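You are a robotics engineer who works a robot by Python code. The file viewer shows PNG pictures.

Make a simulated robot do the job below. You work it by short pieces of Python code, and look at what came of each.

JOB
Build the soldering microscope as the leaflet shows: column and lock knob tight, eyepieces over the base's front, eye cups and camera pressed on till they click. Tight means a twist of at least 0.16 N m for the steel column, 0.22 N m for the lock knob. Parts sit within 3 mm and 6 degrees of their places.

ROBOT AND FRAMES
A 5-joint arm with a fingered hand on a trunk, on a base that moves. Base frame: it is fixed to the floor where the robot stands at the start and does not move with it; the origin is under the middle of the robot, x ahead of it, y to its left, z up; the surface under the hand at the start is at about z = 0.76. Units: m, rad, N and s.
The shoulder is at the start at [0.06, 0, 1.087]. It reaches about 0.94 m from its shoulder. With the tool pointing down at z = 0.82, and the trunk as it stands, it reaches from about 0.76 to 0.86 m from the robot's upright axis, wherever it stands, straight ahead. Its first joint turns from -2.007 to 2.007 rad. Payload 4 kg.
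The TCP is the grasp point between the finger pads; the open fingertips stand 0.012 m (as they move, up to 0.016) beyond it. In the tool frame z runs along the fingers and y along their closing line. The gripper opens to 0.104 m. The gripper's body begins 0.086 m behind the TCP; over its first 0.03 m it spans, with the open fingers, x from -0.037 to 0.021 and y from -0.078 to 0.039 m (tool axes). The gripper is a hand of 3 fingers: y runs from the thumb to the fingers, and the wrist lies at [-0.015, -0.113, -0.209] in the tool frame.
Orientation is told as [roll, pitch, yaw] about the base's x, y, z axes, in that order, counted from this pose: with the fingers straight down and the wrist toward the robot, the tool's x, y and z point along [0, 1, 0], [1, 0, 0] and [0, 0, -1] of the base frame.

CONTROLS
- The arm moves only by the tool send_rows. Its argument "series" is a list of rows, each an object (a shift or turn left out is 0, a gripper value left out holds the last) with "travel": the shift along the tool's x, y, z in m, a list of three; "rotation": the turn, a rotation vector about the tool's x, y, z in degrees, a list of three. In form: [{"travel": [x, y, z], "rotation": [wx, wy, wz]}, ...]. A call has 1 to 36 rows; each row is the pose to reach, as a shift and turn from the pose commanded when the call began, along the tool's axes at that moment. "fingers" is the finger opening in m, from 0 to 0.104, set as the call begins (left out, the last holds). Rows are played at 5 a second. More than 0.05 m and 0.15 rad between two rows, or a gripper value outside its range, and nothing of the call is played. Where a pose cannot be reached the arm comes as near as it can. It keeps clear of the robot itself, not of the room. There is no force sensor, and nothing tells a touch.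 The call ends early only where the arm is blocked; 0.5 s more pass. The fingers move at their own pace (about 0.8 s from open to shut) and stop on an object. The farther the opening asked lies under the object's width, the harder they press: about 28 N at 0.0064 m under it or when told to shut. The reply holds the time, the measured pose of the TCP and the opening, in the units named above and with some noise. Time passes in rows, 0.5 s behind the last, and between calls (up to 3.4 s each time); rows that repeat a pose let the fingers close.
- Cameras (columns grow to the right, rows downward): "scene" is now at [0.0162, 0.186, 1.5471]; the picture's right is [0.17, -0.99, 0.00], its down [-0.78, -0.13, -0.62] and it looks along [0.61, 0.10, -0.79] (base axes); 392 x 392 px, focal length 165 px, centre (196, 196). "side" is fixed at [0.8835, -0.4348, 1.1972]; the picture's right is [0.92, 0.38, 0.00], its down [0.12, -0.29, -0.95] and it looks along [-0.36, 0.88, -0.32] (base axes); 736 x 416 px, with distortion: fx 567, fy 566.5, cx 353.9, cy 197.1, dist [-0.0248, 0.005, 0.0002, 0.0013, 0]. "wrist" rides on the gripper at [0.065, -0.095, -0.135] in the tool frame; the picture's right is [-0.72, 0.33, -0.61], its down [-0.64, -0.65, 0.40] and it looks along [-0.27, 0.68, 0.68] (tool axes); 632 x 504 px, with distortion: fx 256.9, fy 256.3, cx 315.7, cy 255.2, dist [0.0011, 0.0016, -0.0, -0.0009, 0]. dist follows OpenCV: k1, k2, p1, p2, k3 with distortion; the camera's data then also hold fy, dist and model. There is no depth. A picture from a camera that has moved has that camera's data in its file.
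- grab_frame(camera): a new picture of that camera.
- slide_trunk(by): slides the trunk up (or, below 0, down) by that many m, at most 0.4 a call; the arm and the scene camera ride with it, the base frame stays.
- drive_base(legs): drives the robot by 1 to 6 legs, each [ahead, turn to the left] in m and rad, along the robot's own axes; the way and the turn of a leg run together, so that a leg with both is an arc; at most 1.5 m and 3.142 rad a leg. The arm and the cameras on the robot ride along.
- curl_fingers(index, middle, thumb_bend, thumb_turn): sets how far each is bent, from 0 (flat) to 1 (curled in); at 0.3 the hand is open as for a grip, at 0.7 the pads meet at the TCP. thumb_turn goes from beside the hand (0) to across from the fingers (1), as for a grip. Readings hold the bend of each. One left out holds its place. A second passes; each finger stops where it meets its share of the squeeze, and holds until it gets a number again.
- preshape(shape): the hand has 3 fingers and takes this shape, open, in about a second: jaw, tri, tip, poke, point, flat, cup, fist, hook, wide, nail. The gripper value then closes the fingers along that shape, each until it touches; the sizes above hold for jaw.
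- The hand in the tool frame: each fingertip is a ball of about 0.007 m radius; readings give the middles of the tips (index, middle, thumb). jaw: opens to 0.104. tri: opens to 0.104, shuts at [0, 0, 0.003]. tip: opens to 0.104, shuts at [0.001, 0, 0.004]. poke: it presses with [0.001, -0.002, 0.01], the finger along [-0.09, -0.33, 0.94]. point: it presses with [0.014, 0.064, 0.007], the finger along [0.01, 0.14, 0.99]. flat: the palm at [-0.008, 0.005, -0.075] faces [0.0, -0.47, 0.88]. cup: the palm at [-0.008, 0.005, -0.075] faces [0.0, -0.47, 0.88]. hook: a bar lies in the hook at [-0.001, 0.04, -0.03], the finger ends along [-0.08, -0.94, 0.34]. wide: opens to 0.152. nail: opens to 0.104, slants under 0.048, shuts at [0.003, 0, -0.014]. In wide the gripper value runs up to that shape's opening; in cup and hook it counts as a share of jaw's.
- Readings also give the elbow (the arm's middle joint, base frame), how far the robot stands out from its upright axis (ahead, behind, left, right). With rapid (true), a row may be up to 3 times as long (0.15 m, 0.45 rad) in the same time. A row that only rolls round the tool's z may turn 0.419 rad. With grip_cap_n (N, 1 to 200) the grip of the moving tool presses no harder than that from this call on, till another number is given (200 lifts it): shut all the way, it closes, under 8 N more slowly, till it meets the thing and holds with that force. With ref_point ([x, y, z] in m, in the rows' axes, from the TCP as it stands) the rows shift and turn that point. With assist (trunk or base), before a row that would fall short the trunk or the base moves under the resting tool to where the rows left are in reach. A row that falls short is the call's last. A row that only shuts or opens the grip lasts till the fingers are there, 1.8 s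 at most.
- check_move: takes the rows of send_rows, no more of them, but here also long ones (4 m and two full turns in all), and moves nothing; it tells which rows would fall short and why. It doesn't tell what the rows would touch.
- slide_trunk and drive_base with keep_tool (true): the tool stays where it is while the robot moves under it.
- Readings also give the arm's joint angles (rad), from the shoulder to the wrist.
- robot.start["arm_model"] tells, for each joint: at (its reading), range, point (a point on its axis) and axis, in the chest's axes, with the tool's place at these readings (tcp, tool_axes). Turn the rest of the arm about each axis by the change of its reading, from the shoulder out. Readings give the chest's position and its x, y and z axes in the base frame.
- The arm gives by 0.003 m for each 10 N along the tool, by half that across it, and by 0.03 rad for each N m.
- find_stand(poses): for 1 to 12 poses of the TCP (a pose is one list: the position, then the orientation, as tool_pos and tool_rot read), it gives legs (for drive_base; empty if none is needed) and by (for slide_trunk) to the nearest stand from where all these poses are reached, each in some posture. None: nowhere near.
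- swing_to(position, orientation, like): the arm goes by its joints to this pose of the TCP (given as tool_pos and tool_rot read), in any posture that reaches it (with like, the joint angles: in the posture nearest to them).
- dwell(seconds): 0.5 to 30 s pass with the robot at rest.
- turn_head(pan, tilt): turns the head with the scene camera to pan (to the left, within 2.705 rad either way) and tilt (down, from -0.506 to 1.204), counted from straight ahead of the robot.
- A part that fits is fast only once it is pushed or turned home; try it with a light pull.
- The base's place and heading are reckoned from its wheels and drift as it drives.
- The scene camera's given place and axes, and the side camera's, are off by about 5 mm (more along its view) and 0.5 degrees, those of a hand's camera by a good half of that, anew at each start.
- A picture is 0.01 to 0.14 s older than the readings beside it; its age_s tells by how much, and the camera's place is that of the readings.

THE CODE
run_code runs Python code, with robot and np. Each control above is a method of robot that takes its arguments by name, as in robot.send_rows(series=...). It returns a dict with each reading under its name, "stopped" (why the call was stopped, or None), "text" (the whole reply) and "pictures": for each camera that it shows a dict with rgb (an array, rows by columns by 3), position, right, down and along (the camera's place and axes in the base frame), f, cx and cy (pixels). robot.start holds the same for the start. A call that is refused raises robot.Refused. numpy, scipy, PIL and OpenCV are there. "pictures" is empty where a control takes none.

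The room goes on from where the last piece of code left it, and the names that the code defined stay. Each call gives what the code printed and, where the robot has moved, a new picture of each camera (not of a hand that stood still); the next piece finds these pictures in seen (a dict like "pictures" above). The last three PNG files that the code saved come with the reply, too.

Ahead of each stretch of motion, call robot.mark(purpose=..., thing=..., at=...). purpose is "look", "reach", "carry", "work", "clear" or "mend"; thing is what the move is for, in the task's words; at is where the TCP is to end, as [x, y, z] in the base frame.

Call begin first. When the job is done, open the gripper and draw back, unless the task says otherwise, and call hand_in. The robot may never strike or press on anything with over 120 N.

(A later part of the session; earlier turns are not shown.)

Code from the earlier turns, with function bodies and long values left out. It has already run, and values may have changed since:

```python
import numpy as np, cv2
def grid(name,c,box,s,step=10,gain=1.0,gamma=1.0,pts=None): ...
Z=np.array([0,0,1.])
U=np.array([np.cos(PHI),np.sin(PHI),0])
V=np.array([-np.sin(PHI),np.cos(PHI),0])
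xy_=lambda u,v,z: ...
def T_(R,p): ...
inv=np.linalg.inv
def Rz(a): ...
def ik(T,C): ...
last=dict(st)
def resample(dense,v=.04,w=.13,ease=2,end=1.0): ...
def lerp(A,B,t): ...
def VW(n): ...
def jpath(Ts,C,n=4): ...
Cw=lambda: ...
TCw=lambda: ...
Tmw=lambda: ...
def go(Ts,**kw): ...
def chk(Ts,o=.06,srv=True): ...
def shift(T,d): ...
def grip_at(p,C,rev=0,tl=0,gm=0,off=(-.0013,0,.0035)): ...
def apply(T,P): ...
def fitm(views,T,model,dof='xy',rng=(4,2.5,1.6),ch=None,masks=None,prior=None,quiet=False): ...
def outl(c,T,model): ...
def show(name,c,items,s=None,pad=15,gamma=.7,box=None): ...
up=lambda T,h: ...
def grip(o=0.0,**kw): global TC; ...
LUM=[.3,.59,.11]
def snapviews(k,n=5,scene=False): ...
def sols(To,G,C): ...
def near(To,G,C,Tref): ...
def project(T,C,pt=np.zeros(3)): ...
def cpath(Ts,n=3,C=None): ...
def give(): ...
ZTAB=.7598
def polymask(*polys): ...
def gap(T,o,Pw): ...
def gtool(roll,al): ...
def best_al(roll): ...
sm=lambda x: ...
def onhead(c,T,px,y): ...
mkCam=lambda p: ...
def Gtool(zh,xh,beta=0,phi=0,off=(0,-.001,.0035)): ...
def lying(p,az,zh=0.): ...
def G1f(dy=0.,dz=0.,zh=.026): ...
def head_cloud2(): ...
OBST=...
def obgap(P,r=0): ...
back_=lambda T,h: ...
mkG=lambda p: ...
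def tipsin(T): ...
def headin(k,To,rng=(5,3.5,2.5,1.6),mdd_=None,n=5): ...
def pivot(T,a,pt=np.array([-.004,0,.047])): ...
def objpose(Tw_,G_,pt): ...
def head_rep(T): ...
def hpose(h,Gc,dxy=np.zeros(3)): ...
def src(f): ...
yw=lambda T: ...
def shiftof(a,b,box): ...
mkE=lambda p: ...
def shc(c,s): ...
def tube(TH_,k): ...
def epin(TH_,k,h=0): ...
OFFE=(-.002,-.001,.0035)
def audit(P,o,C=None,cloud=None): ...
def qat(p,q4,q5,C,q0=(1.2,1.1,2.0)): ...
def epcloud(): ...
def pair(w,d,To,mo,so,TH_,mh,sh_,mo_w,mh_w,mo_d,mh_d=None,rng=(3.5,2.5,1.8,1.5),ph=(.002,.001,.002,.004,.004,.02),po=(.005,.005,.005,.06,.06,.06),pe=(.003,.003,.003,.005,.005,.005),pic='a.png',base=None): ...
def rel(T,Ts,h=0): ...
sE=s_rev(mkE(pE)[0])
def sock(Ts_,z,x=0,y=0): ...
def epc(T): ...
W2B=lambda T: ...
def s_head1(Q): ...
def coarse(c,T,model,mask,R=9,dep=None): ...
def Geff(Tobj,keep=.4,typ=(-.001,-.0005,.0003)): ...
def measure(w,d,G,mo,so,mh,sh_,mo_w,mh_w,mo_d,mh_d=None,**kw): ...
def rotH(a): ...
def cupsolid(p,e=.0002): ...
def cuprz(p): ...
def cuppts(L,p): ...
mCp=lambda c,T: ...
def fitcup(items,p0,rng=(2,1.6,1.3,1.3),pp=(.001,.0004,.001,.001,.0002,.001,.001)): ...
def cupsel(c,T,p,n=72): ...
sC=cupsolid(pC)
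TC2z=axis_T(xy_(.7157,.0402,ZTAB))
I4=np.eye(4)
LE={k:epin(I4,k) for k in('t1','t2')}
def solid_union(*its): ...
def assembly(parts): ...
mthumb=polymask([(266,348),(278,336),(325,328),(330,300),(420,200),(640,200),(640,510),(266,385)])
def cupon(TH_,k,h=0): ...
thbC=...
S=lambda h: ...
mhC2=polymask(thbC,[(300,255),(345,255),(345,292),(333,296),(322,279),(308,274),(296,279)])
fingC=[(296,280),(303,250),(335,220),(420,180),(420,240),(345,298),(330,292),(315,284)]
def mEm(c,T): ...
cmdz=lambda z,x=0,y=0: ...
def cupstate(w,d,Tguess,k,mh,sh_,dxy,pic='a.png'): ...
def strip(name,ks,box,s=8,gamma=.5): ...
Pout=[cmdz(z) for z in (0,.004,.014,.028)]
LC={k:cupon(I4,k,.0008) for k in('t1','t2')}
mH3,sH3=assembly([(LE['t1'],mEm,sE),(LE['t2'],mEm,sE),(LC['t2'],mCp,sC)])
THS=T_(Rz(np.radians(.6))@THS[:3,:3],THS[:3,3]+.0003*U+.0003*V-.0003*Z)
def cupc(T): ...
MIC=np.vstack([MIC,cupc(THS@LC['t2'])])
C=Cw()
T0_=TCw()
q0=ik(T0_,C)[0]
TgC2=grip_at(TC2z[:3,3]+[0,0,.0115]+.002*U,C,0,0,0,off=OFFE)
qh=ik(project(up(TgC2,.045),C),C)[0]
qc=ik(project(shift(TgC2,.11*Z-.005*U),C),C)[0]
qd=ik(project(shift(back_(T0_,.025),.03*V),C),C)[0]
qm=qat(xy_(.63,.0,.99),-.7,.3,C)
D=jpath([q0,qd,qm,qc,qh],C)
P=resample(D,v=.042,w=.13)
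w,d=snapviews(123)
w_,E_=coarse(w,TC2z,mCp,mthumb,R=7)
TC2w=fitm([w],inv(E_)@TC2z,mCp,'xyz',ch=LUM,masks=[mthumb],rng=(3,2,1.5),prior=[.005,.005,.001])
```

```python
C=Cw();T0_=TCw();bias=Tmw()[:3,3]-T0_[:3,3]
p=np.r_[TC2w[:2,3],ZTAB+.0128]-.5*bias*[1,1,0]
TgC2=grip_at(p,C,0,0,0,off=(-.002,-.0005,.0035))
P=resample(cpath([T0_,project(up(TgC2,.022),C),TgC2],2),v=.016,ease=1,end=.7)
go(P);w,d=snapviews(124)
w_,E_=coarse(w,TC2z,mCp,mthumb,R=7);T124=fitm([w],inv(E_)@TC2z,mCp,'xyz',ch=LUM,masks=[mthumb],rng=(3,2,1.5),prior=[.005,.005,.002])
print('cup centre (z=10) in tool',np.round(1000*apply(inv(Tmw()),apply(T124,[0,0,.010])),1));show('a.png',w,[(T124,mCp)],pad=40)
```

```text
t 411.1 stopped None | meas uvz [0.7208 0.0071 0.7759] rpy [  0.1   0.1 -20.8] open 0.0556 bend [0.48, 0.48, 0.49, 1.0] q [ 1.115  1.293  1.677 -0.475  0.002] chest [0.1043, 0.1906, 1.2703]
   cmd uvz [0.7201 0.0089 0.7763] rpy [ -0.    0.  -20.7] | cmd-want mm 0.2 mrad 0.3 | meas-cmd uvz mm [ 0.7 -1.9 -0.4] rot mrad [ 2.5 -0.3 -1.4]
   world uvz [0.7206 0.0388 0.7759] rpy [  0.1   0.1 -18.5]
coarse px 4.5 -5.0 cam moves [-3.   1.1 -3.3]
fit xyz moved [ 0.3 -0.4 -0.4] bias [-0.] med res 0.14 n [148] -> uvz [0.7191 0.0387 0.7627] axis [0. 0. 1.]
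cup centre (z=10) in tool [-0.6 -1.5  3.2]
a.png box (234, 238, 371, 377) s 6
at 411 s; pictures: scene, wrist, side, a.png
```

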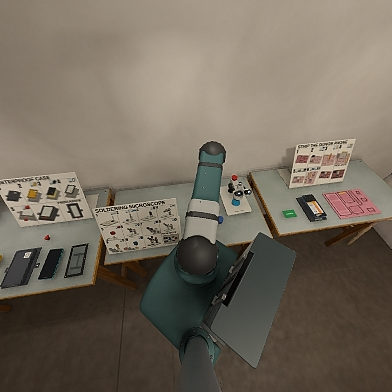

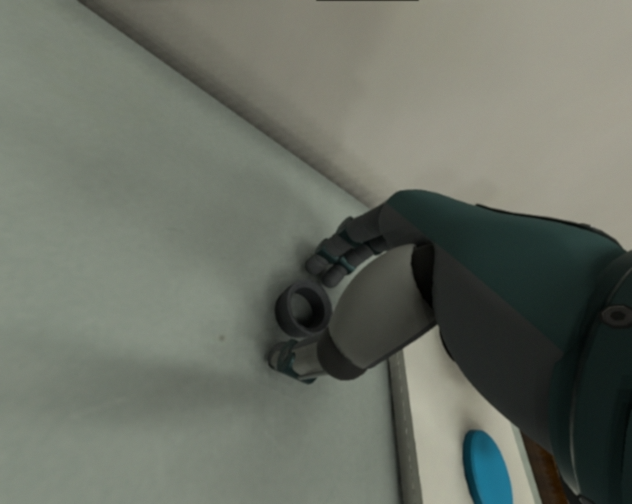

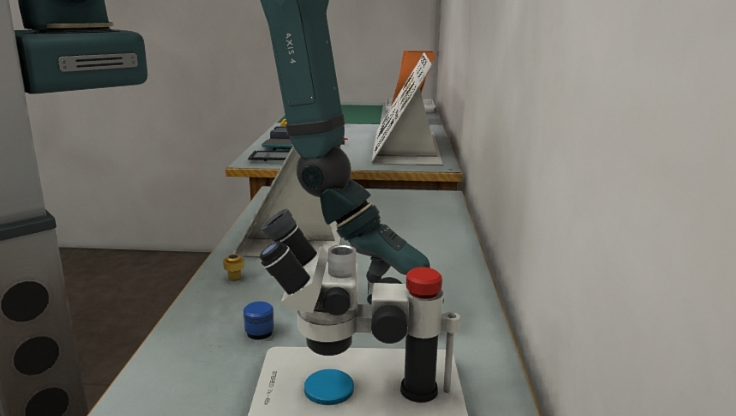

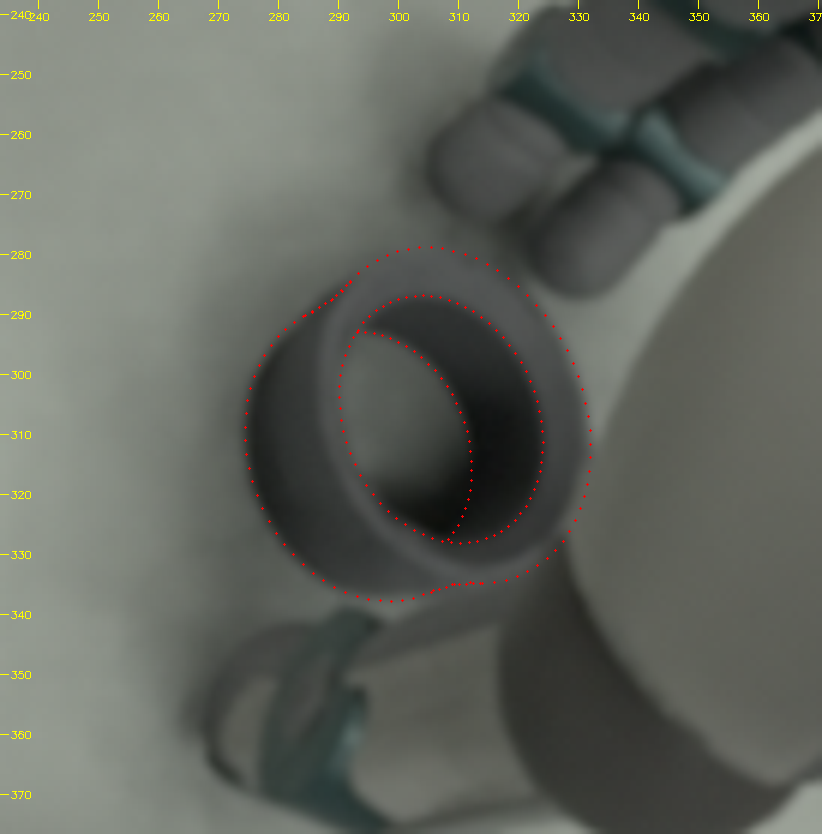

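```python
Gpre=inv(Tmw())@T124
grip(0.0,grip_cap_n=20)
Tg=TCw();P=[Tg]*2+[project(up(Tg,h),C) for h in (.004,.012,.025)]
robot.mark(purpose='carry',thing='eye cup',at=W2B(cupon(THS,'t1')))
go(P);print(last['fingertips']);w,d=snapviews(125)
Tc125=fitm([w],Tmw()@Gpre,mCp,'xyzab',ch=LUM,prior=[.002,.002,.002,.05,.05],masks=[mhC2])
G4=inv(Tmw())@Tc125;print('in tool',np.round(1000*apply(G4,[0,0,.010]),1),np.round(G4[:3,2],3));show('a.png',w,[(Tc125,mCp)],pad=40)
OBST.pop('c2')
HELD=(apply(G4,np.array([[.009*np.cos(a),.009*np.sin(a),.009] for a in np.arange(6)*np.pi/3])),np.full(6,.011))
C=Cw();T0_=TCw();q0=ik(T0_,C)[0]
S=lambda h:sols(cupon(THS,'t1',h)@T_(np.eye(3),[-.0015,0,0]),G4,C)[0]
qe=S(.0145)[1];qd=S(.075)[1];print(np.round(qe,2),np.round(qd,2))
qa=ik(project(shift(T0_,.10*Z),C),C)[0];qb=qat(xy_(.61,-.04,1.04),-.7,.35,C)
D=jpath([q0,qa,qb,qd,qe],C);P=resample(D,v=.04,w=.12,end=.7);audit(P,.035);chk(P,.035)
```

```text
t 412.6 stopped None | meas uvz [0.7205 0.0073 0.776 ] rpy [  0.1   0.1 -20.8] open 0.0274 bend [0.6, 0.61, 0.58, 1.0] q [ 1.115  1.293  1.679 -0.475  0.002] chest [0.1042, 0.1907, 1.2703]
   tips [[0.006, 0.0198, 0.0042], [-0.0113, 0.0195, 0.0045], [0.0004, -0.0246, 0.003]]
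t 414.1 stopped None | meas uvz [0.7193 0.0062 0.8012] rpy [ -0.    0.1 -20.7] open 0.025 bend [0.59, 0.61, 0.58, 1.0] q [ 1.119  1.22   1.733 -0.456 -0.002] chest [0.1043, 0.1906, 1.2703]
   cmd uvz [0.72   0.0087 0.8014] rpy [ -0.    0.  -20.7] | cmd-want mm 0.3 mrad 0.1 | meas-cmd uvz mm [-0.7 -2.5 -0.2] rot mrad [0.3 1.3 0.3]
   world uvz [0.7192 0.0378 0.8012] rpy [ -0.    0.1 -18.4]
[[0.0063, 0.0201, 0.0047], [-0.012, 0.0192, 0.0044], [-0.0009, -0.0245, 0.0031]]
fit xyzab moved [ -0.4  -0.7   0.1 -42.8  19.4] bias [-0.] med res 0.08 n [125] -> uvz [0.7172 0.037  0.7881] axis [0.021 0.045 0.999]
in tool [-0.9 -1.6  3.1] [ 0.049  0.004 -0.999]
a.png box (234, 239, 372, 378) s 6
[ 1.65  0.78  2.24 -0.78  0.9 ] [ 1.71  0.58  2.35 -0.65  0.94]
u v z | leaflet wall mic parts table
[[ 721   40  814  132  103  105  158   39]
 [ 723   39  840  125  101  110  164   65]
 [ 720   36  878  120  104  120  173  103]
 [ 709   24  913  126  117  111  179  138]
 [ 693    9  944  138  136  100  186  169]
 [ 673   -8  972  154  160   85  194  196]
 [ 653  -23  995  172  185   76  203  219]
 [ 635  -38 1012  190  208   65  212  235]
 [ 618  -53 1024  209  229   50  219  246]
 [ 604  -69 1031  228  245   40  225  253]
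 [ 591  -86 1036  248  260   35  230  257]
 [ 580 -104 1037  268  273   36  234  258]
 [ 569 -122 1036  288  286   38  238  257]
 [ 559 -141 1033  308  296   42  242  254]
 [ 549 -161 1027  328  306   47  245  248]
 [ 551 -175 1009  333  304   35  237  230]
 [ 562 -174  993  323  293   15  224  213]
 [ 567 -173  984  318  288    5  217  205]]
rows 18 leaflet 0.120 wall 0.101 oop 0.0003 limit 0.18 q4min 1.76
every row is in reach
at 414 s; pictures: scene, wrist, side, a.png
```

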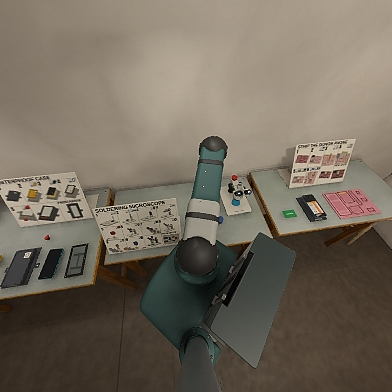

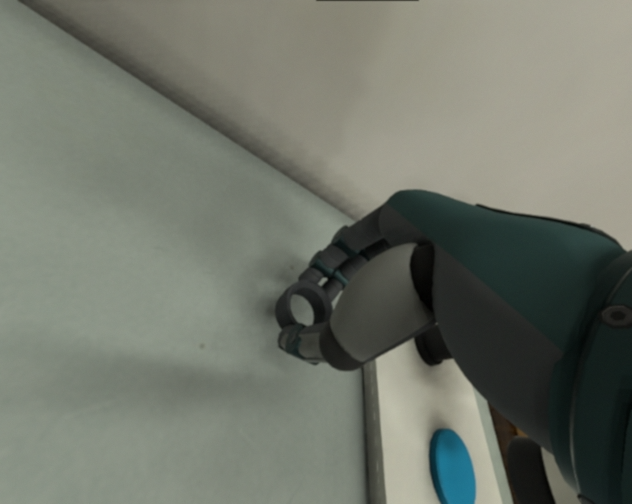

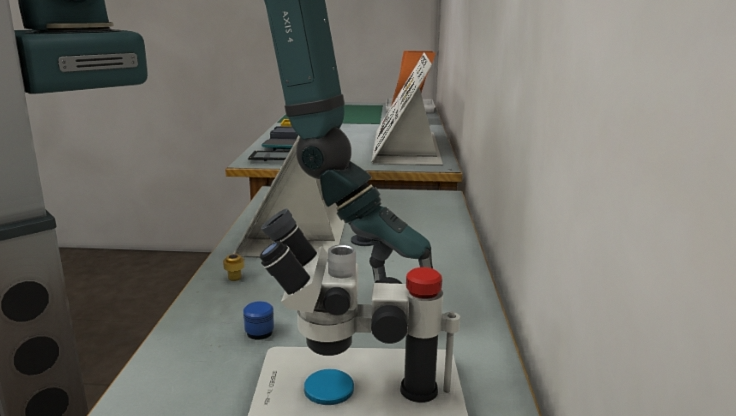

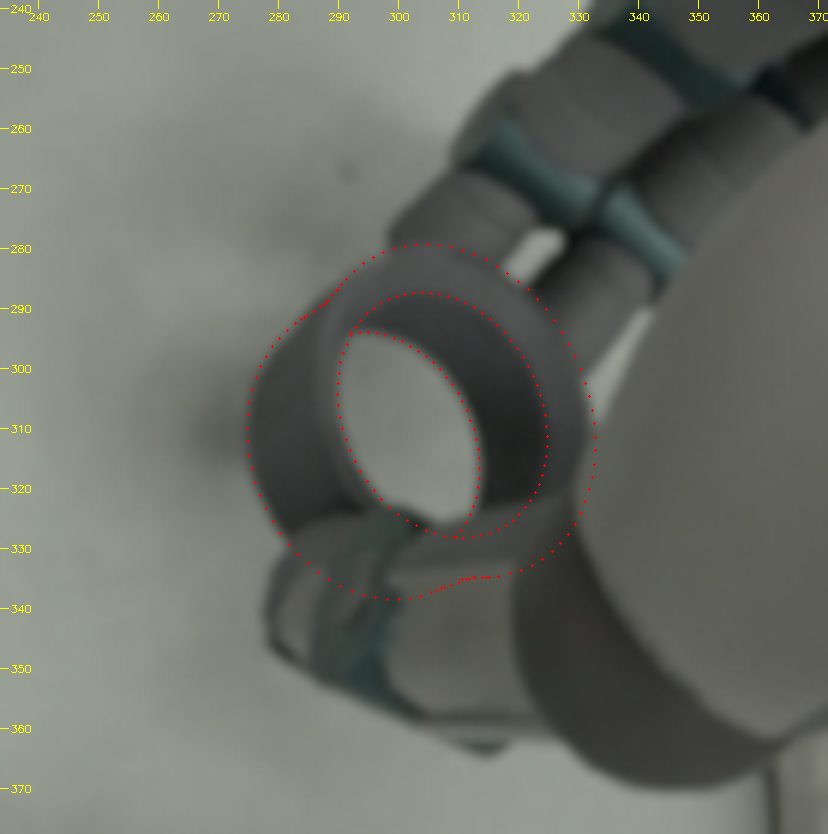

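```python
go(P);print(last['fingertips']);w,d=snapviews(126)
Tw_=fitm([w],Tmw()@G4,mCp,'xyzab',ch=LUM,prior=[.003,.003,.003,.08,.08],masks=[mhC2],rng=(3,2,1.5,1.5));Gx=inv(Tmw())@Tw_;print('in tool',np.round(1000*apply(Gx,[0,0,.010]),1),np.round(Gx[:3,2],3))
show('a.png',w,[(Tw_,mCp),(THS,mH3)],box=(150,250,370,440),s=5)
show('b.png',d,[(Tw_,mCp),(THS,mH3)],box=(215,185,335,300),s=8)
```

```text
t 418.2 stopped None | meas uvz [ 0.559  -0.2002  0.9843] rpy [ 38.   -1.  -90.1] open 0.025 bend [0.6, 0.61, 0.58, 1.0] q [ 1.651  0.778  2.238 -0.777  0.899] chest [0.1043, 0.1905, 1.2703]
   cmd uvz [ 0.5591 -0.1985  0.9843] rpy [ 37.8  -1.1 -90. ] | cmd-want mm 0.2 mrad 0.2 | meas-cmd uvz mm [-0.1 -1.7 -0. ] rot mrad [ 2.6 -2.6 -1.1]
   world uvz [ 0.5674 -0.1749  0.9843] rpy [ 38.   -1.  -87.8]
[[0.0063, 0.0201, 0.0047], [-0.012, 0.0192, 0.0044], [-0.0009, -0.0245, 0.0031]]
fit xyzab moved [ -0.3   1.    1.3  -0.7 -16.4] bias [0.] med res 0.10 n [100] -> uvz [ 0.574  -0.1722  0.9744] axis [-0.589 -0.012  0.808]
in tool [-0.4 -2.6  1.9] [ 0.033  0.003 -0.999]
a.png box (150, 250, 370, 440) s 5
b.png box (215, 185, 335, 300) s 8
at 418 s; pictures: scene, wrist, side, a.png, b.png
```

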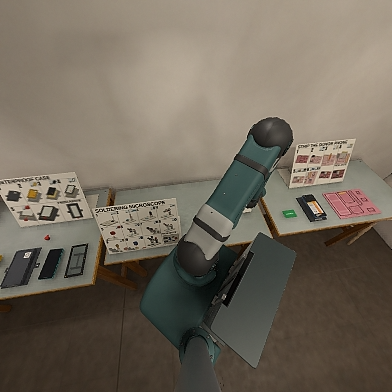

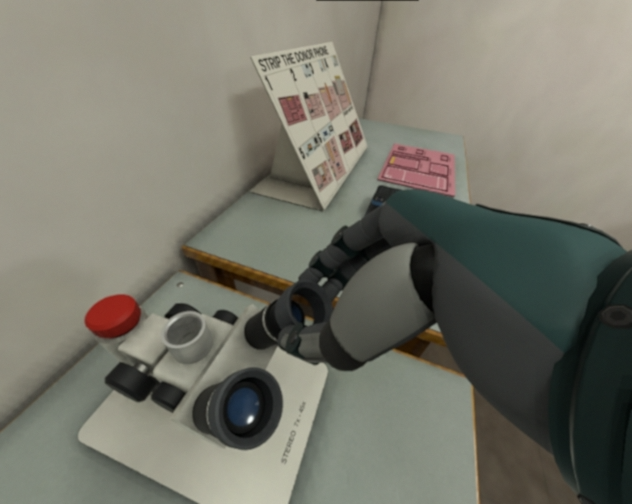

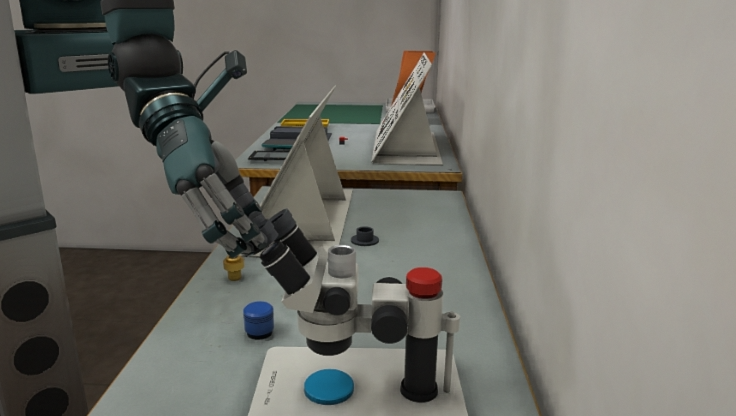

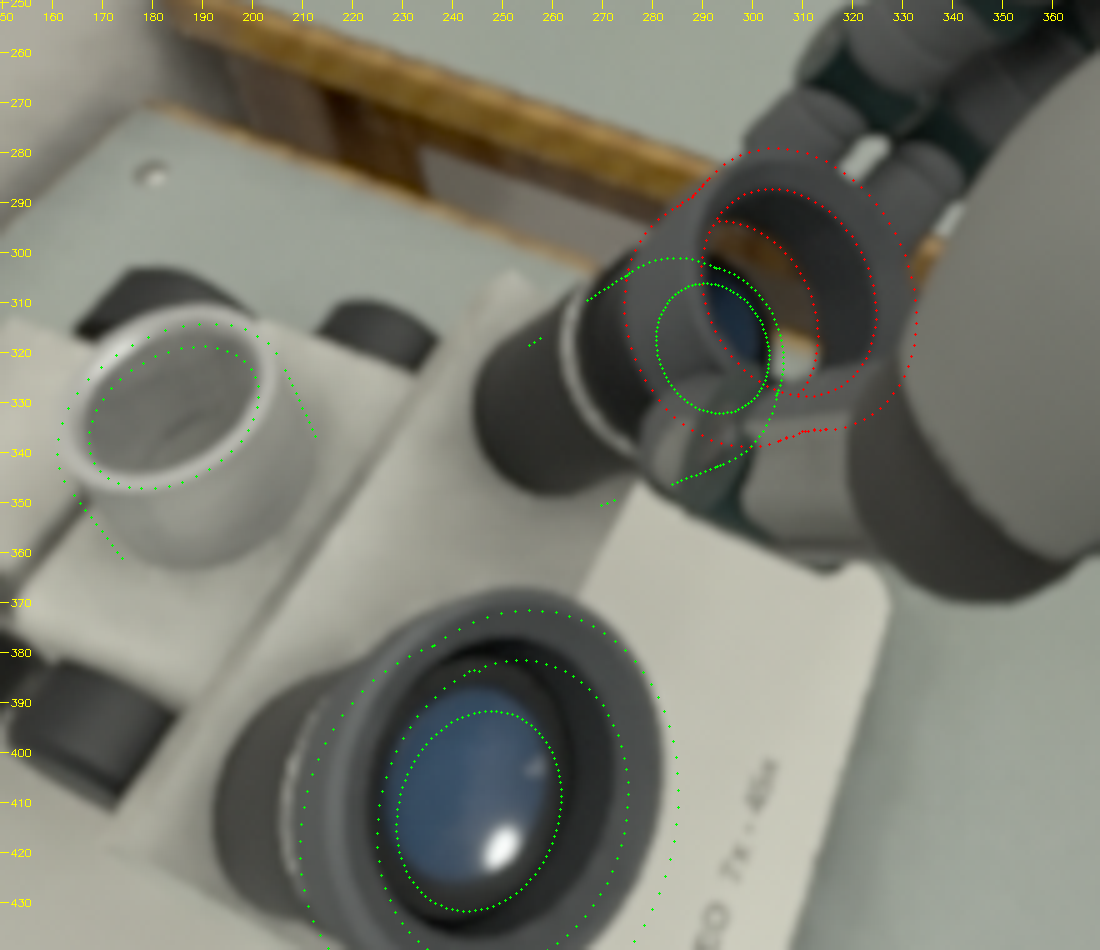

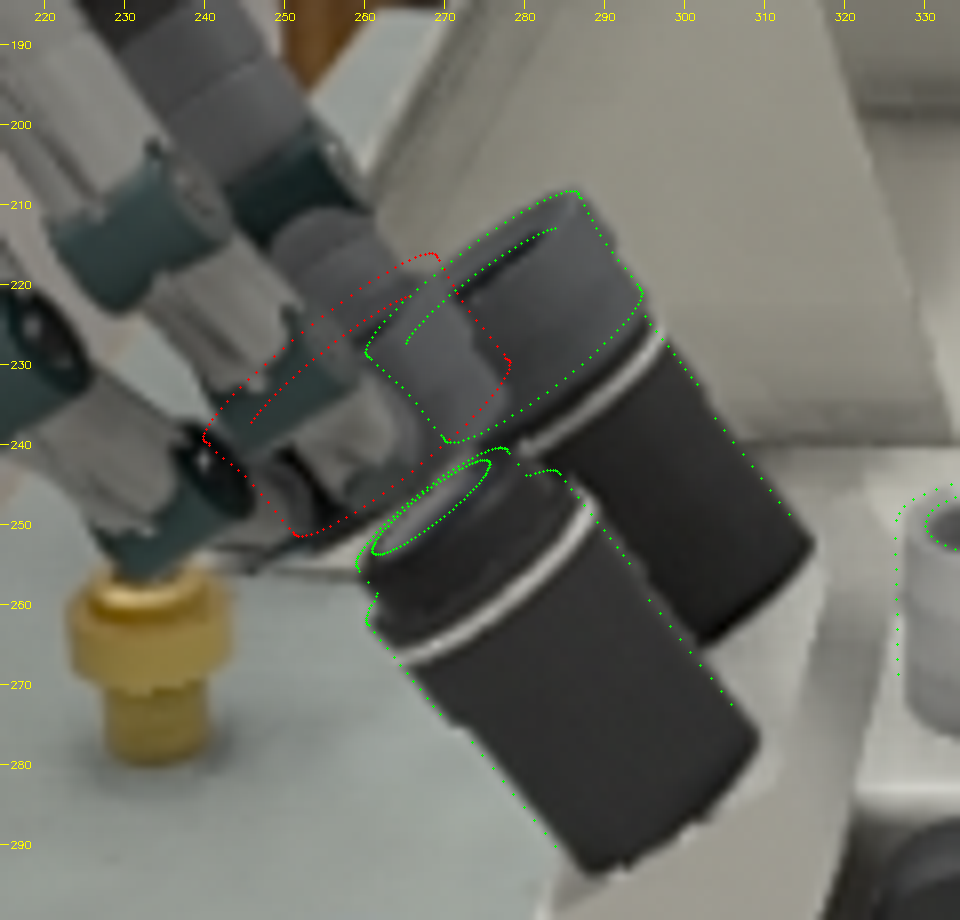

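```python
mhH=polymask(fingC,thbC,[(272,305),(290,278),(335,278),(335,340),(272,340)])
w_,E_=coarse(w,THS,mH3,mhH,R=7)
mhH=polymask(fingC,thbC)
mdH=polymask([(205,170),(262,170),(264,214),(272,220),(280,234),(252,257),(205,260)])
mdC=polymask([(205,170),(262,170),(264,222),(268,236),(268,242),(258,248),(250,250),(246,258),(205,260)])
Tg0=E_@Tmw()@shift(Gx,[-.001,.0012,.0015])
Tc126,H126,E126=pair(w_,d,Tg0,mCp,sC,THS,mH3,sH3,mhC2,mhH,mdC,mdH,rng=(3.5,2.5,1.8,1.5),po=(.003,.003,.003,.04,.04,.04),ph=(.001,.001,.001,.003,.003,.01));rel(Tc126,cupon(H126,'t1'));
Gx2=inv(E126@E_@Tmw())@Tc126;print('in tool',np.round(1000*apply(Gx2,[0,0,.010]),1),np.round(Gx2[:3,2],3))
dd=dict(d);dd['rgb']=np.clip((d['rgb'].astype(float)-10)*2.6,0,255);grid('b.png',dd,(230,205,300,270),14,10,gamma=.8)
```

```text
coarse px -2.5 -5.0 cam moves [-2.1  1.2 -1.9]
pair: cam [0.7 1.2 1.6 1.7 6.5 3.1] obj [ 1.1  0.4  0.6 15.6 14.1 11.4] head [ 0.4  0.3 -0.2 -0.1  1.5 -8.6] bias [0.43 0.29] res [(100, 0.12), (58, 0.31), (410, 0.17), (373, 0.22)]
barrel vs ring [  0.6   2.1 -44.5] axis [0.002 0.    1.   ] yaw 180.6
   in socket frame mm [ 0.5  0.6 13.8] tilt [0.007 0.025]
in tool [-1.6 -0.7  4.6] [ 0.04   0.019 -0.999]
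at 418 s; pictures: a.png, b.png
```

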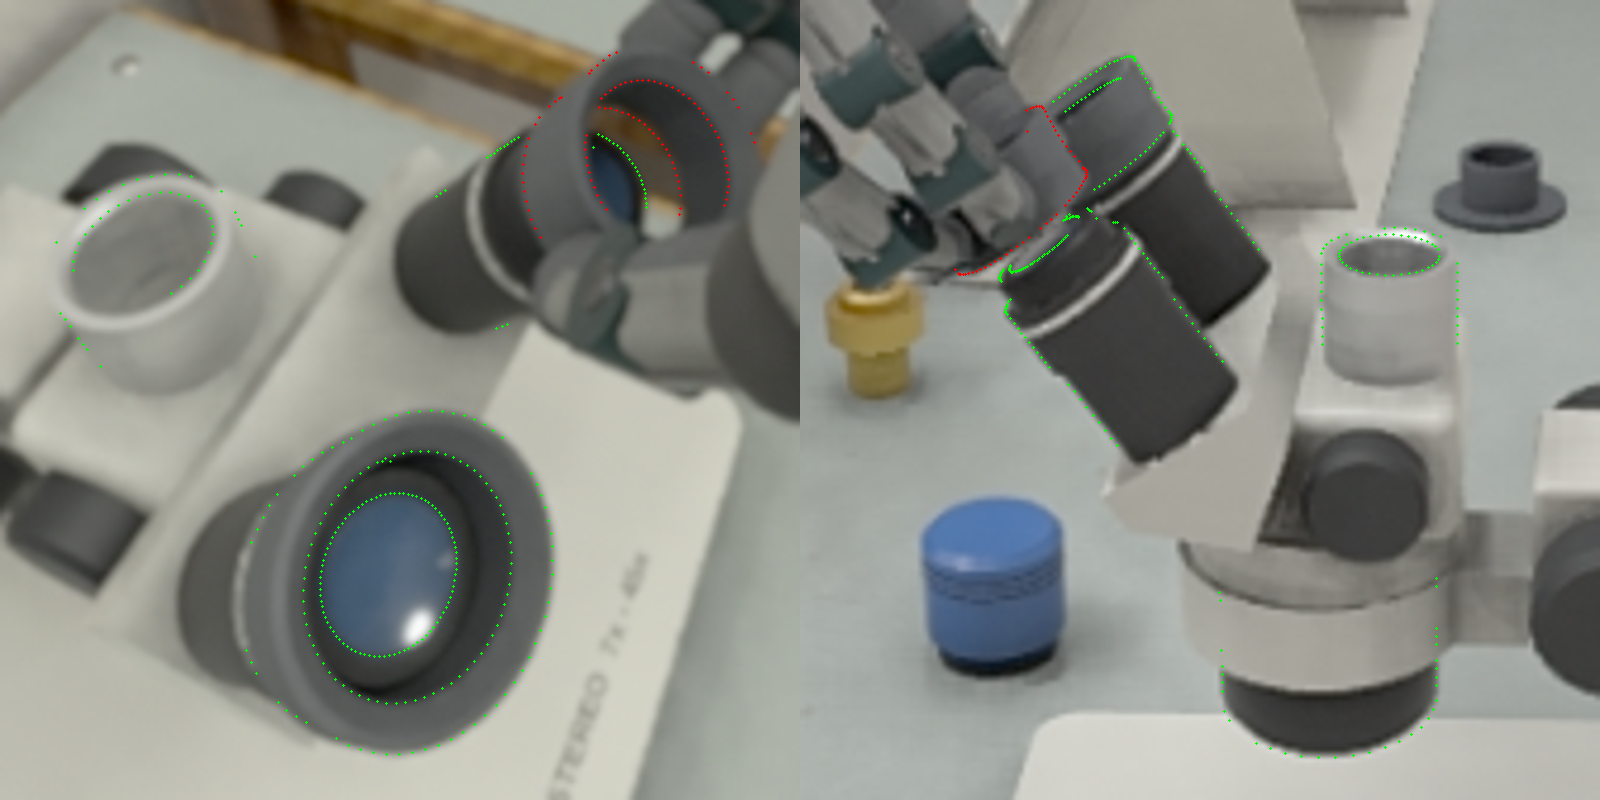

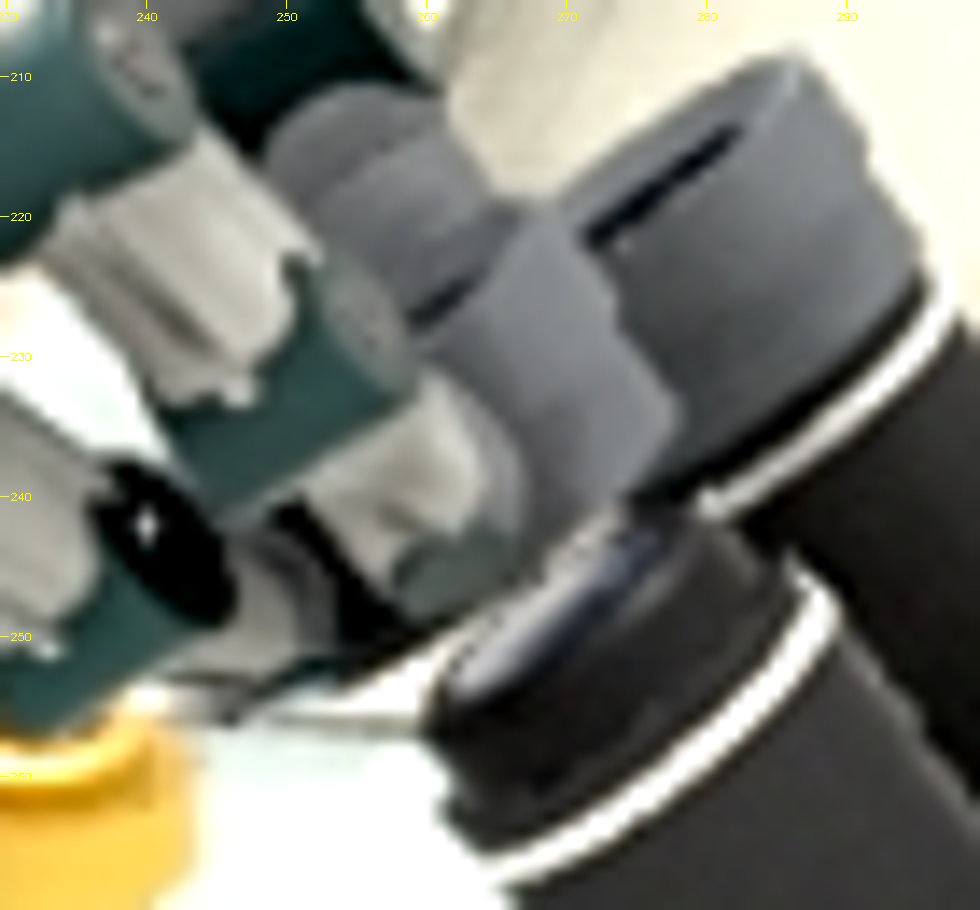

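```python
T0_=TCw();Gc=Geff(Tc126,keep=.85);Ts_=cupon(H126,'t1')
cmdz=lambda z,x=0,y=0:near(sock(Ts_,z,x,y),Gc,C,T0_)
P=[project(lerp(T0_,cmdz(.010),.6),C)]+[cmdz(z) for z in (.009,.006,.003,0)]
robot.mark(purpose='work',thing='eye cup',at=W2B(cmdz(0)))
print([round(gap(T,.033,cupc(H126@LC['t2'])),4) for T in (cmdz(0),cmdz(-.007))],round(gap(cmdz(-.007),.044,cupc(H126@LC['t2'])),4))
go(P);give();w,d=snapviews(127)
def cupstate1(w,d,Tguess,dxy,pic='a.png'):
    w_,E_=coarse(w,THS,mH3,polymask(fingC,thbC,[(272,305),(290,278),(335,278),(335,340),(272,340)]),R=6)
    mdH=polymask(np.array([(205,170),(262,170),(264,214),(272,220),(280,234),(252,257),(205,260)])+dxy)
    mdC=polymask(np.array([(205,170),(262,170),(264,222),(268,236),(268,242),(258,248),(250,250),(246,258),(205,260)])+dxy)
    Tc,H,E=pair(w_,d,Tguess,mCp,sC,H126,mH3,sH3,mhC2,mhH,mdC,mdH,rng=(3,2.5,1.8,1.5),po=(.003,.003,.003,.04,.04,.04),ph=(.0007,.0005,.0007,.002,.002,.01),pic=pic);rel(Tc,cupon(H,'t1'));return Tc,H,E
Tc127,H127,E127=cupstate1(w,d,sock(Ts_,.001),np.array([8,11]))
strip('b.png',['D126','D127'],(235,210,305,280),10)
```

```text
[np.float64(0.0119), np.float64(0.0107)] 0.0069
t 419.4 stopped None | meas uvz [ 0.5678 -0.1994  0.9742] rpy [ 37.4  -5.1 -87. ] open 0.025 bend [0.6, 0.61, 0.58, 1.0] q [ 1.637  0.834  2.215 -0.86   0.834] chest [0.1041, 0.1906, 1.2704]
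   cmd uvz [ 0.5678 -0.1977  0.9733] rpy [ 37.3  -4.9 -87.1] | cmd-want mm 0.1 mrad 0.2 | meas-cmd uvz mm [ 0.  -1.8  0.9] rot mrad [-4.  -2.6  1.2]
   world uvz [ 0.5762 -0.1738  0.9742] rpy [ 37.4  -5.1 -84.7]
   give: joints mrad [ 1. -4. -1.  2. -2.] rot [-4.  -2.6  1.2] tips [[0.0063, 0.0201, 0.0047], [-0.0121, 0.0196, 0.0029], [-0.0009, -0.0245, 0.0031]]
coarse px -3.0 -4.5 cam moves [-2.1  0.7 -1.6]
pair: cam [ 0.3  0.8  1.1  3.   2.4 -0.4] obj [ 0.5 -0.8  0.2 -6.8 16.7 -4.8] head [ 0.1  0.2 -0.2  0.8  1.8  8.1] bias [0.22 0.47] res [(82, 0.19), (62, 0.23), (481, 0.13), (233, 0.25)]
barrel vs ring [  0.6   2.4 -44.7] axis [ 0.003 -0.001  1.   ] yaw 181.1
   in socket frame mm [0.1 0.6 1.3] tilt [-0.015 -0.013]
at 420 s; pictures: scene, wrist, side, a.png, b.png
```

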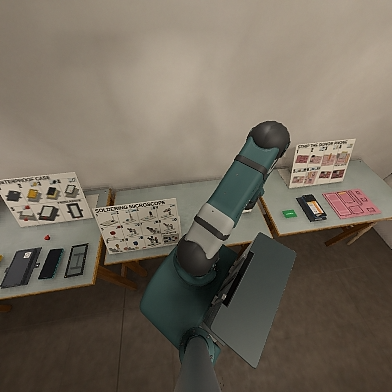

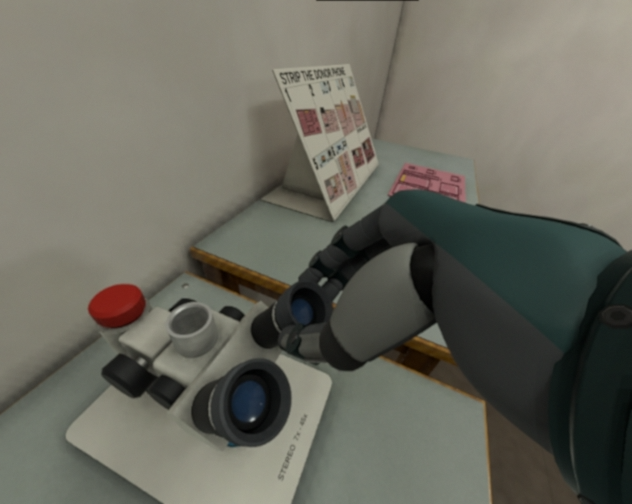

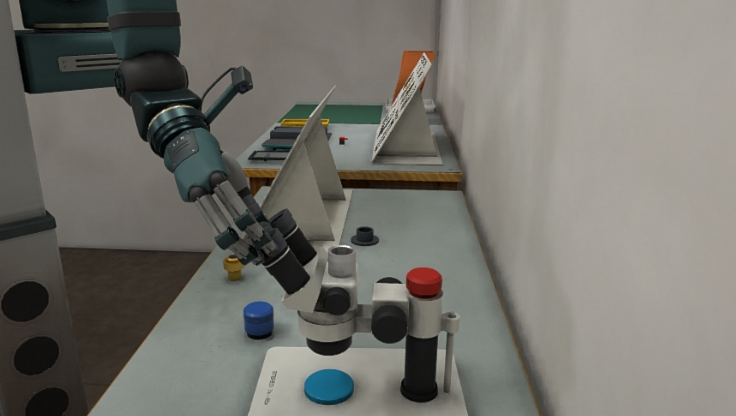

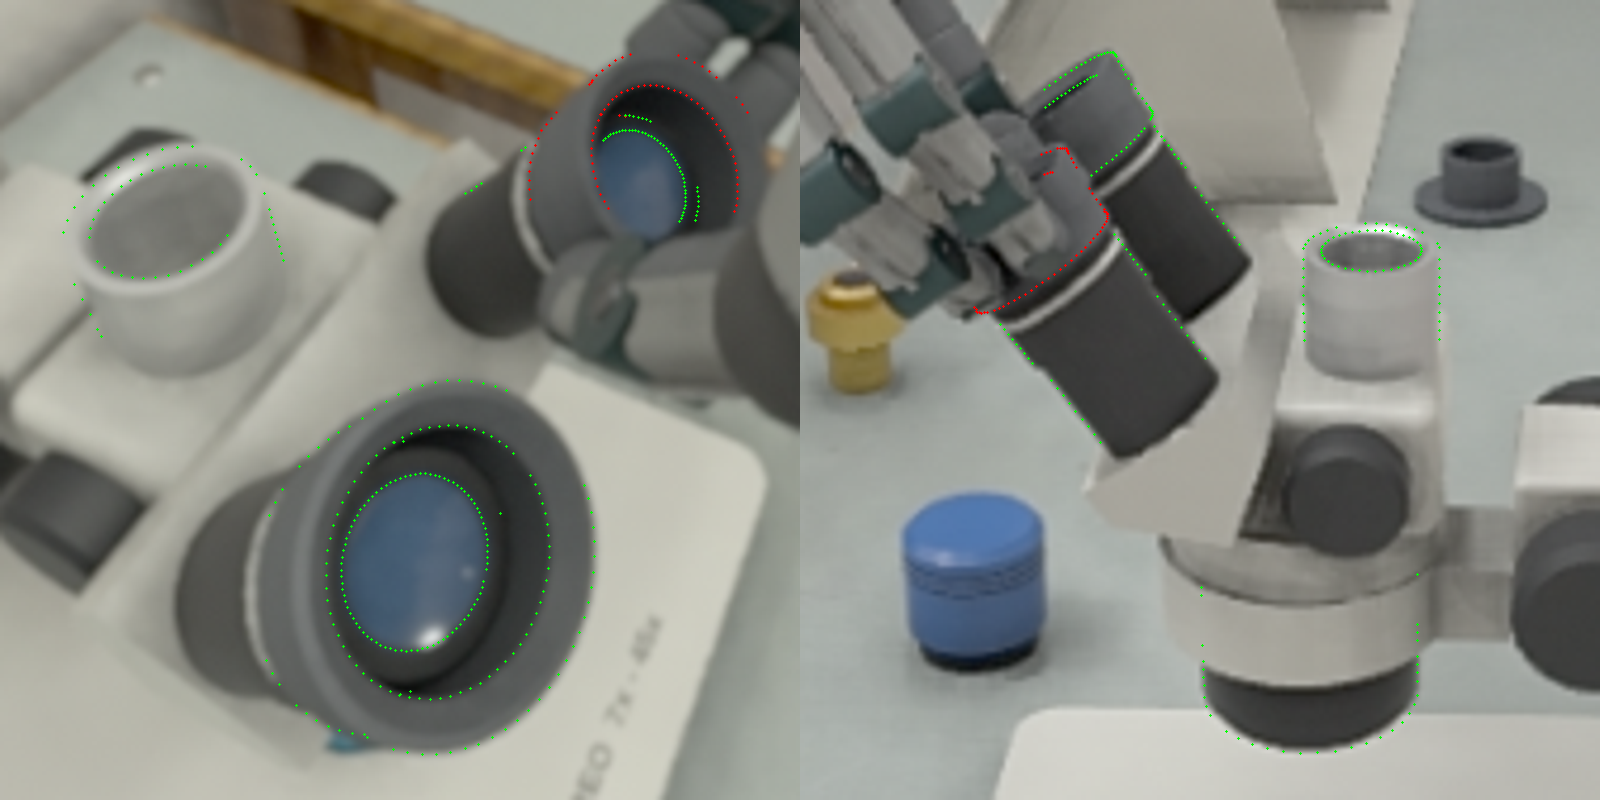

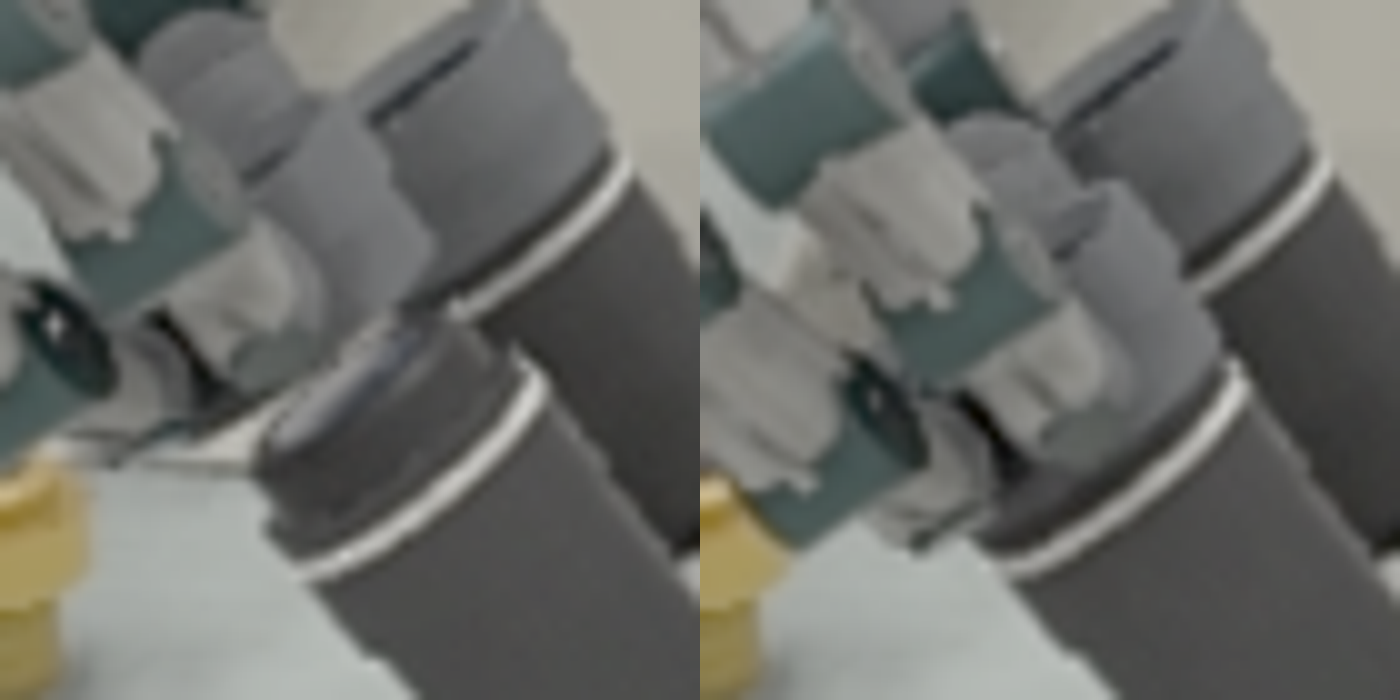

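```python
go([cmdz(z) for z in (-.002,-.004,-.0058)]);give();w,d=snapviews(128)
Tc128,H128,E128=cupstate1(w,d,sock(Ts_,.0008),np.array([10,14]))
a=VW('D126')['rgb'].astype(float)
for k in('D127','D128'):
    b=VW(k)['rgb'].astype(float);print(k,'t2',shiftof(a,b,(292,208,322,256)),'port',shiftof(a,b,(322,240,360,280)),'block',shiftof(a,b,(364,272,410,348)),'plate',shiftof(a,b,(298,365,360,408)))
strip('b.png',['D127','D128'],(235,210,305,280),10)
```

```text
t 420.3 stopped None | meas uvz [ 0.5676 -0.1988  0.9723] rpy [ 37.6  -5.1 -87. ] open 0.0254 bend [0.59, 0.61, 0.58, 1.0] q [ 1.634  0.845  2.21  -0.867  0.838] chest [0.1024, 0.1906, 1.2707]
   cmd uvz [ 0.571  -0.1978  0.9687] rpy [ 37.3  -5.2 -86.7] | cmd-want mm 0.1 mrad 0.2 | meas-cmd uvz mm [-3.3 -1.   3.6] rot mrad [ 2.3 -5.3 -5.9]
   world uvz [ 0.576  -0.1731  0.9723] rpy [ 37.6  -5.1 -84.7]
   give: joints mrad [  3. -11.   7.   4.   6.] rot [ 2.3 -5.3 -5.9] tips [[0.0063, 0.0201, 0.0047], [-0.0121, 0.0196, 0.0029], [-0.0009, -0.0245, 0.0031]]
coarse px -2.0 -2.5 cam moves [-1.3  0.3 -0.9]
pair: cam [ 0.3  0.7  0.5  2.5  0.9 -0.5] obj [ 0.4 -0.6 -0.5 -2.6 10.5 -1.5] head [ 0.1  0.2 -0.2  1.   1.6  7.8] bias [0.41 0.54] res [(82, 0.24), (37, 0.2), (495, 0.14), (218, 0.24)]
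barrel vs ring [  0.6   2.4 -44.7] axis [ 0.003 -0.001  1.   ] yaw 181.1
   in socket frame mm [0.4 0.3 0.5] tilt [-0.009 -0.008]
D127 t2 (array([ 0.02, -0.01], dtype=float32), 1.0) port (array([-0.01,  0.01], dtype=float32), 0.999) block (array([0.02, 0.  ], dtype=float32), 1.0) plate (array([-0.03, -0.03], dtype=float32), 1.0)
D128 t2 (array([-0.01,  0.01], dtype=float32), 1.0) port (array([-0.02,  0.01], dtype=float32), 0.998) block (array([0., 0.], dtype=float32), 1.0) plate (array([-0.03, -0.  ], dtype=float32), 0.999)
at 420 s; pictures: scene, wrist, side, a.png, b.png
```

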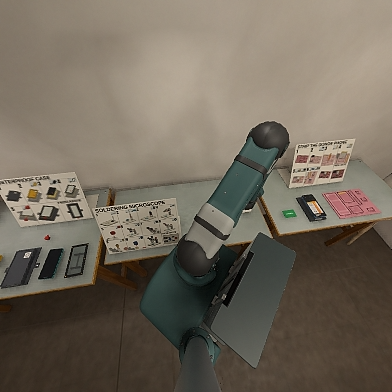

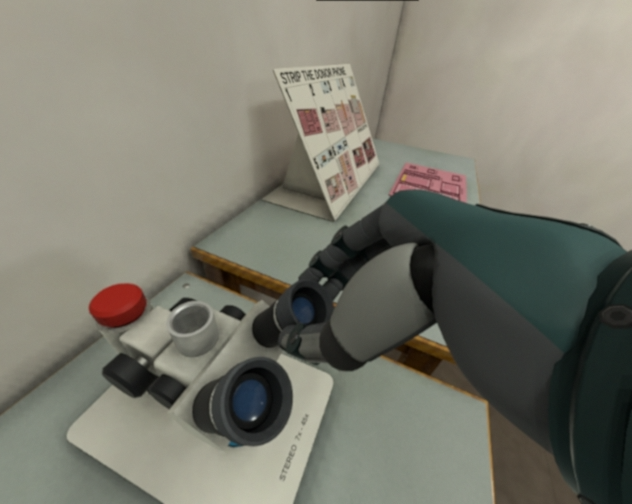

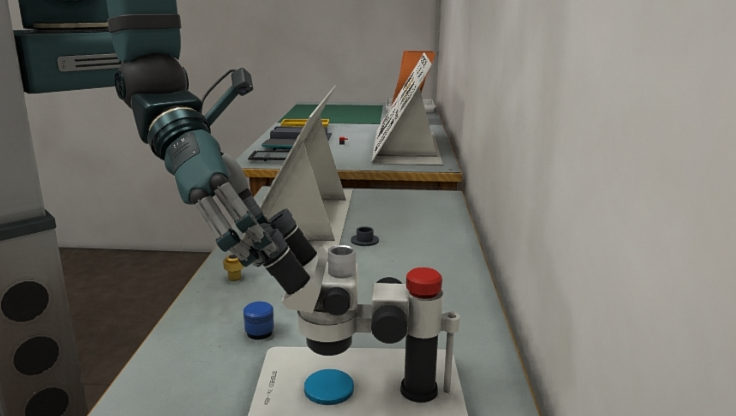

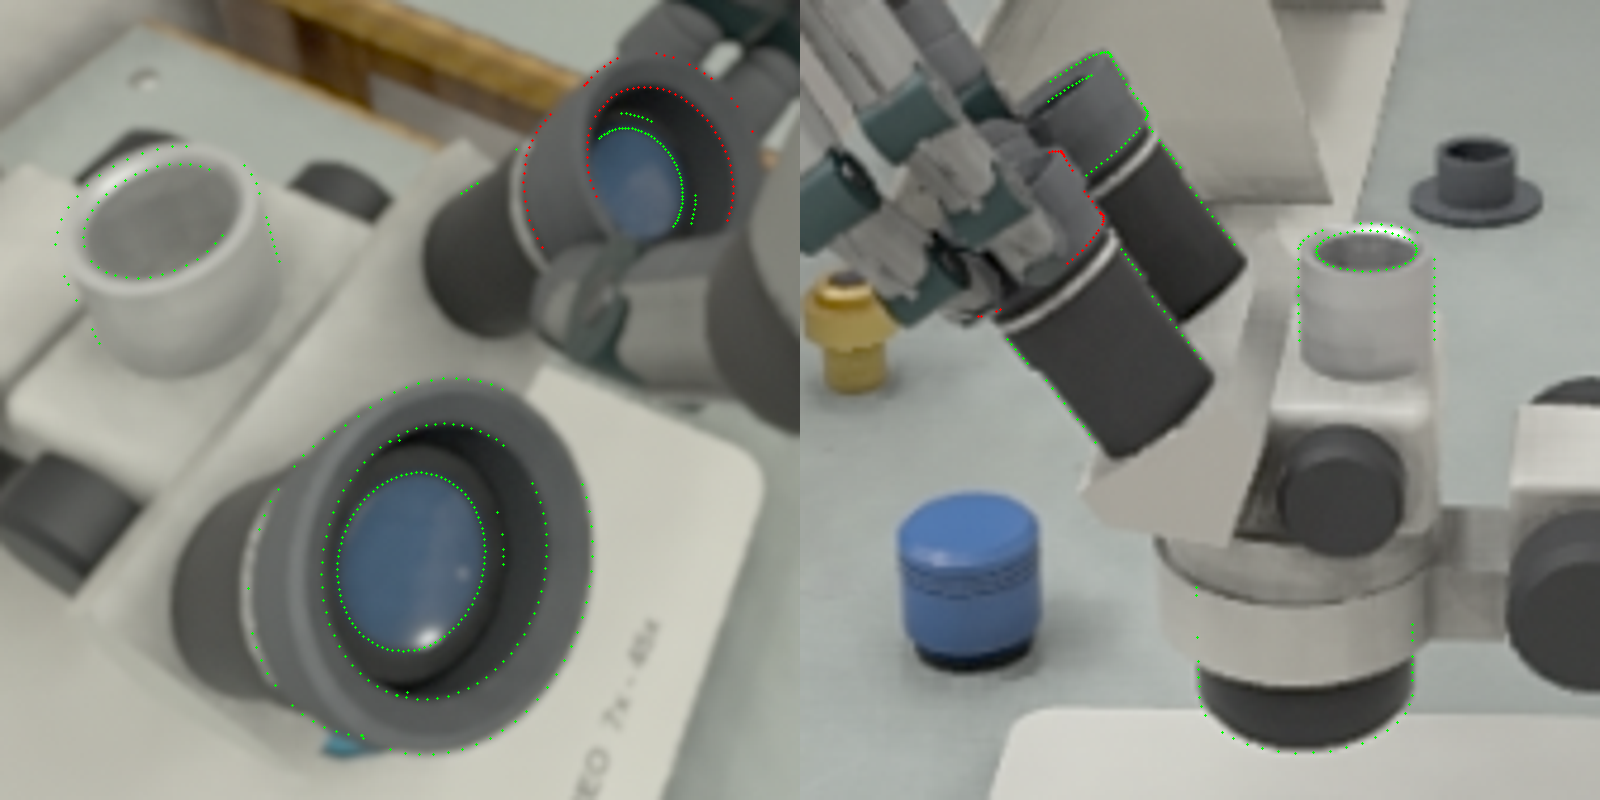

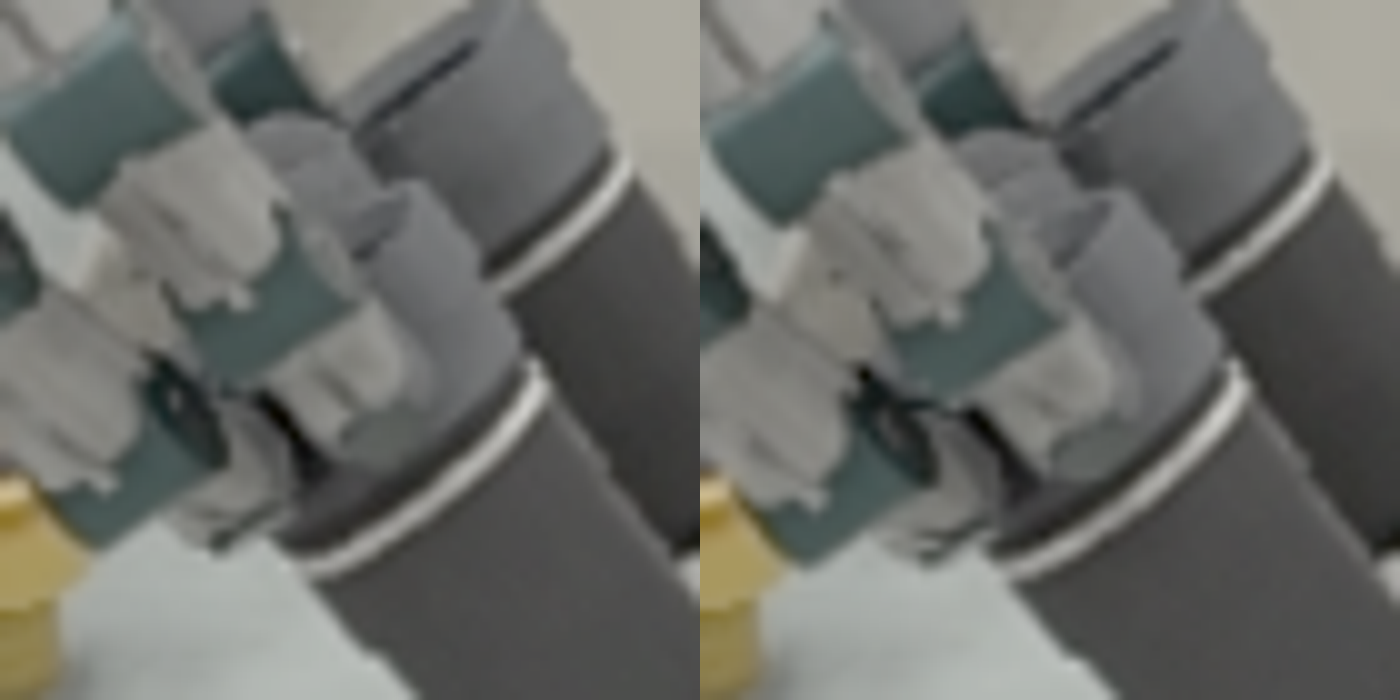

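```python
go([cmdz(z) for z in (-.002,.001,.003)]);give();w,d=snapviews(129)
strip('b.png',['D128','D129'],(235,210,305,280),10)
```

```text
t 421.5 stopped None | meas uvz [ 0.5654 -0.1989  0.9747] rpy [ 37.4  -4.8 -87.3] open 0.0253 bend [0.6, 0.6, 0.58, 1.0] q [ 1.639  0.831  2.22  -0.859  0.838] chest [0.1037, 0.19, 1.2704]
   cmd uvz [ 0.5661 -0.1978  0.9756] rpy [ 37.3  -4.8 -87.3] | cmd-want mm 0.2 mrad 0.3 | meas-cmd uvz mm [-0.7 -1.  -1. ] rot mrad [-0.4 -2.3  0.6]
   world uvz [ 0.5737 -0.1733  0.9747] rpy [ 37.4  -4.8 -84.9]
   give: joints mrad [ 0.  2. -2. -2.  0.] rot [-0.4 -2.3  0.6] tips [[0.0063, 0.0201, 0.0047], [-0.0109, 0.0199, 0.0036], [-0.0009, -0.0245, 0.0031]]
at 422 s; pictures: scene, wrist, side, b.png
```

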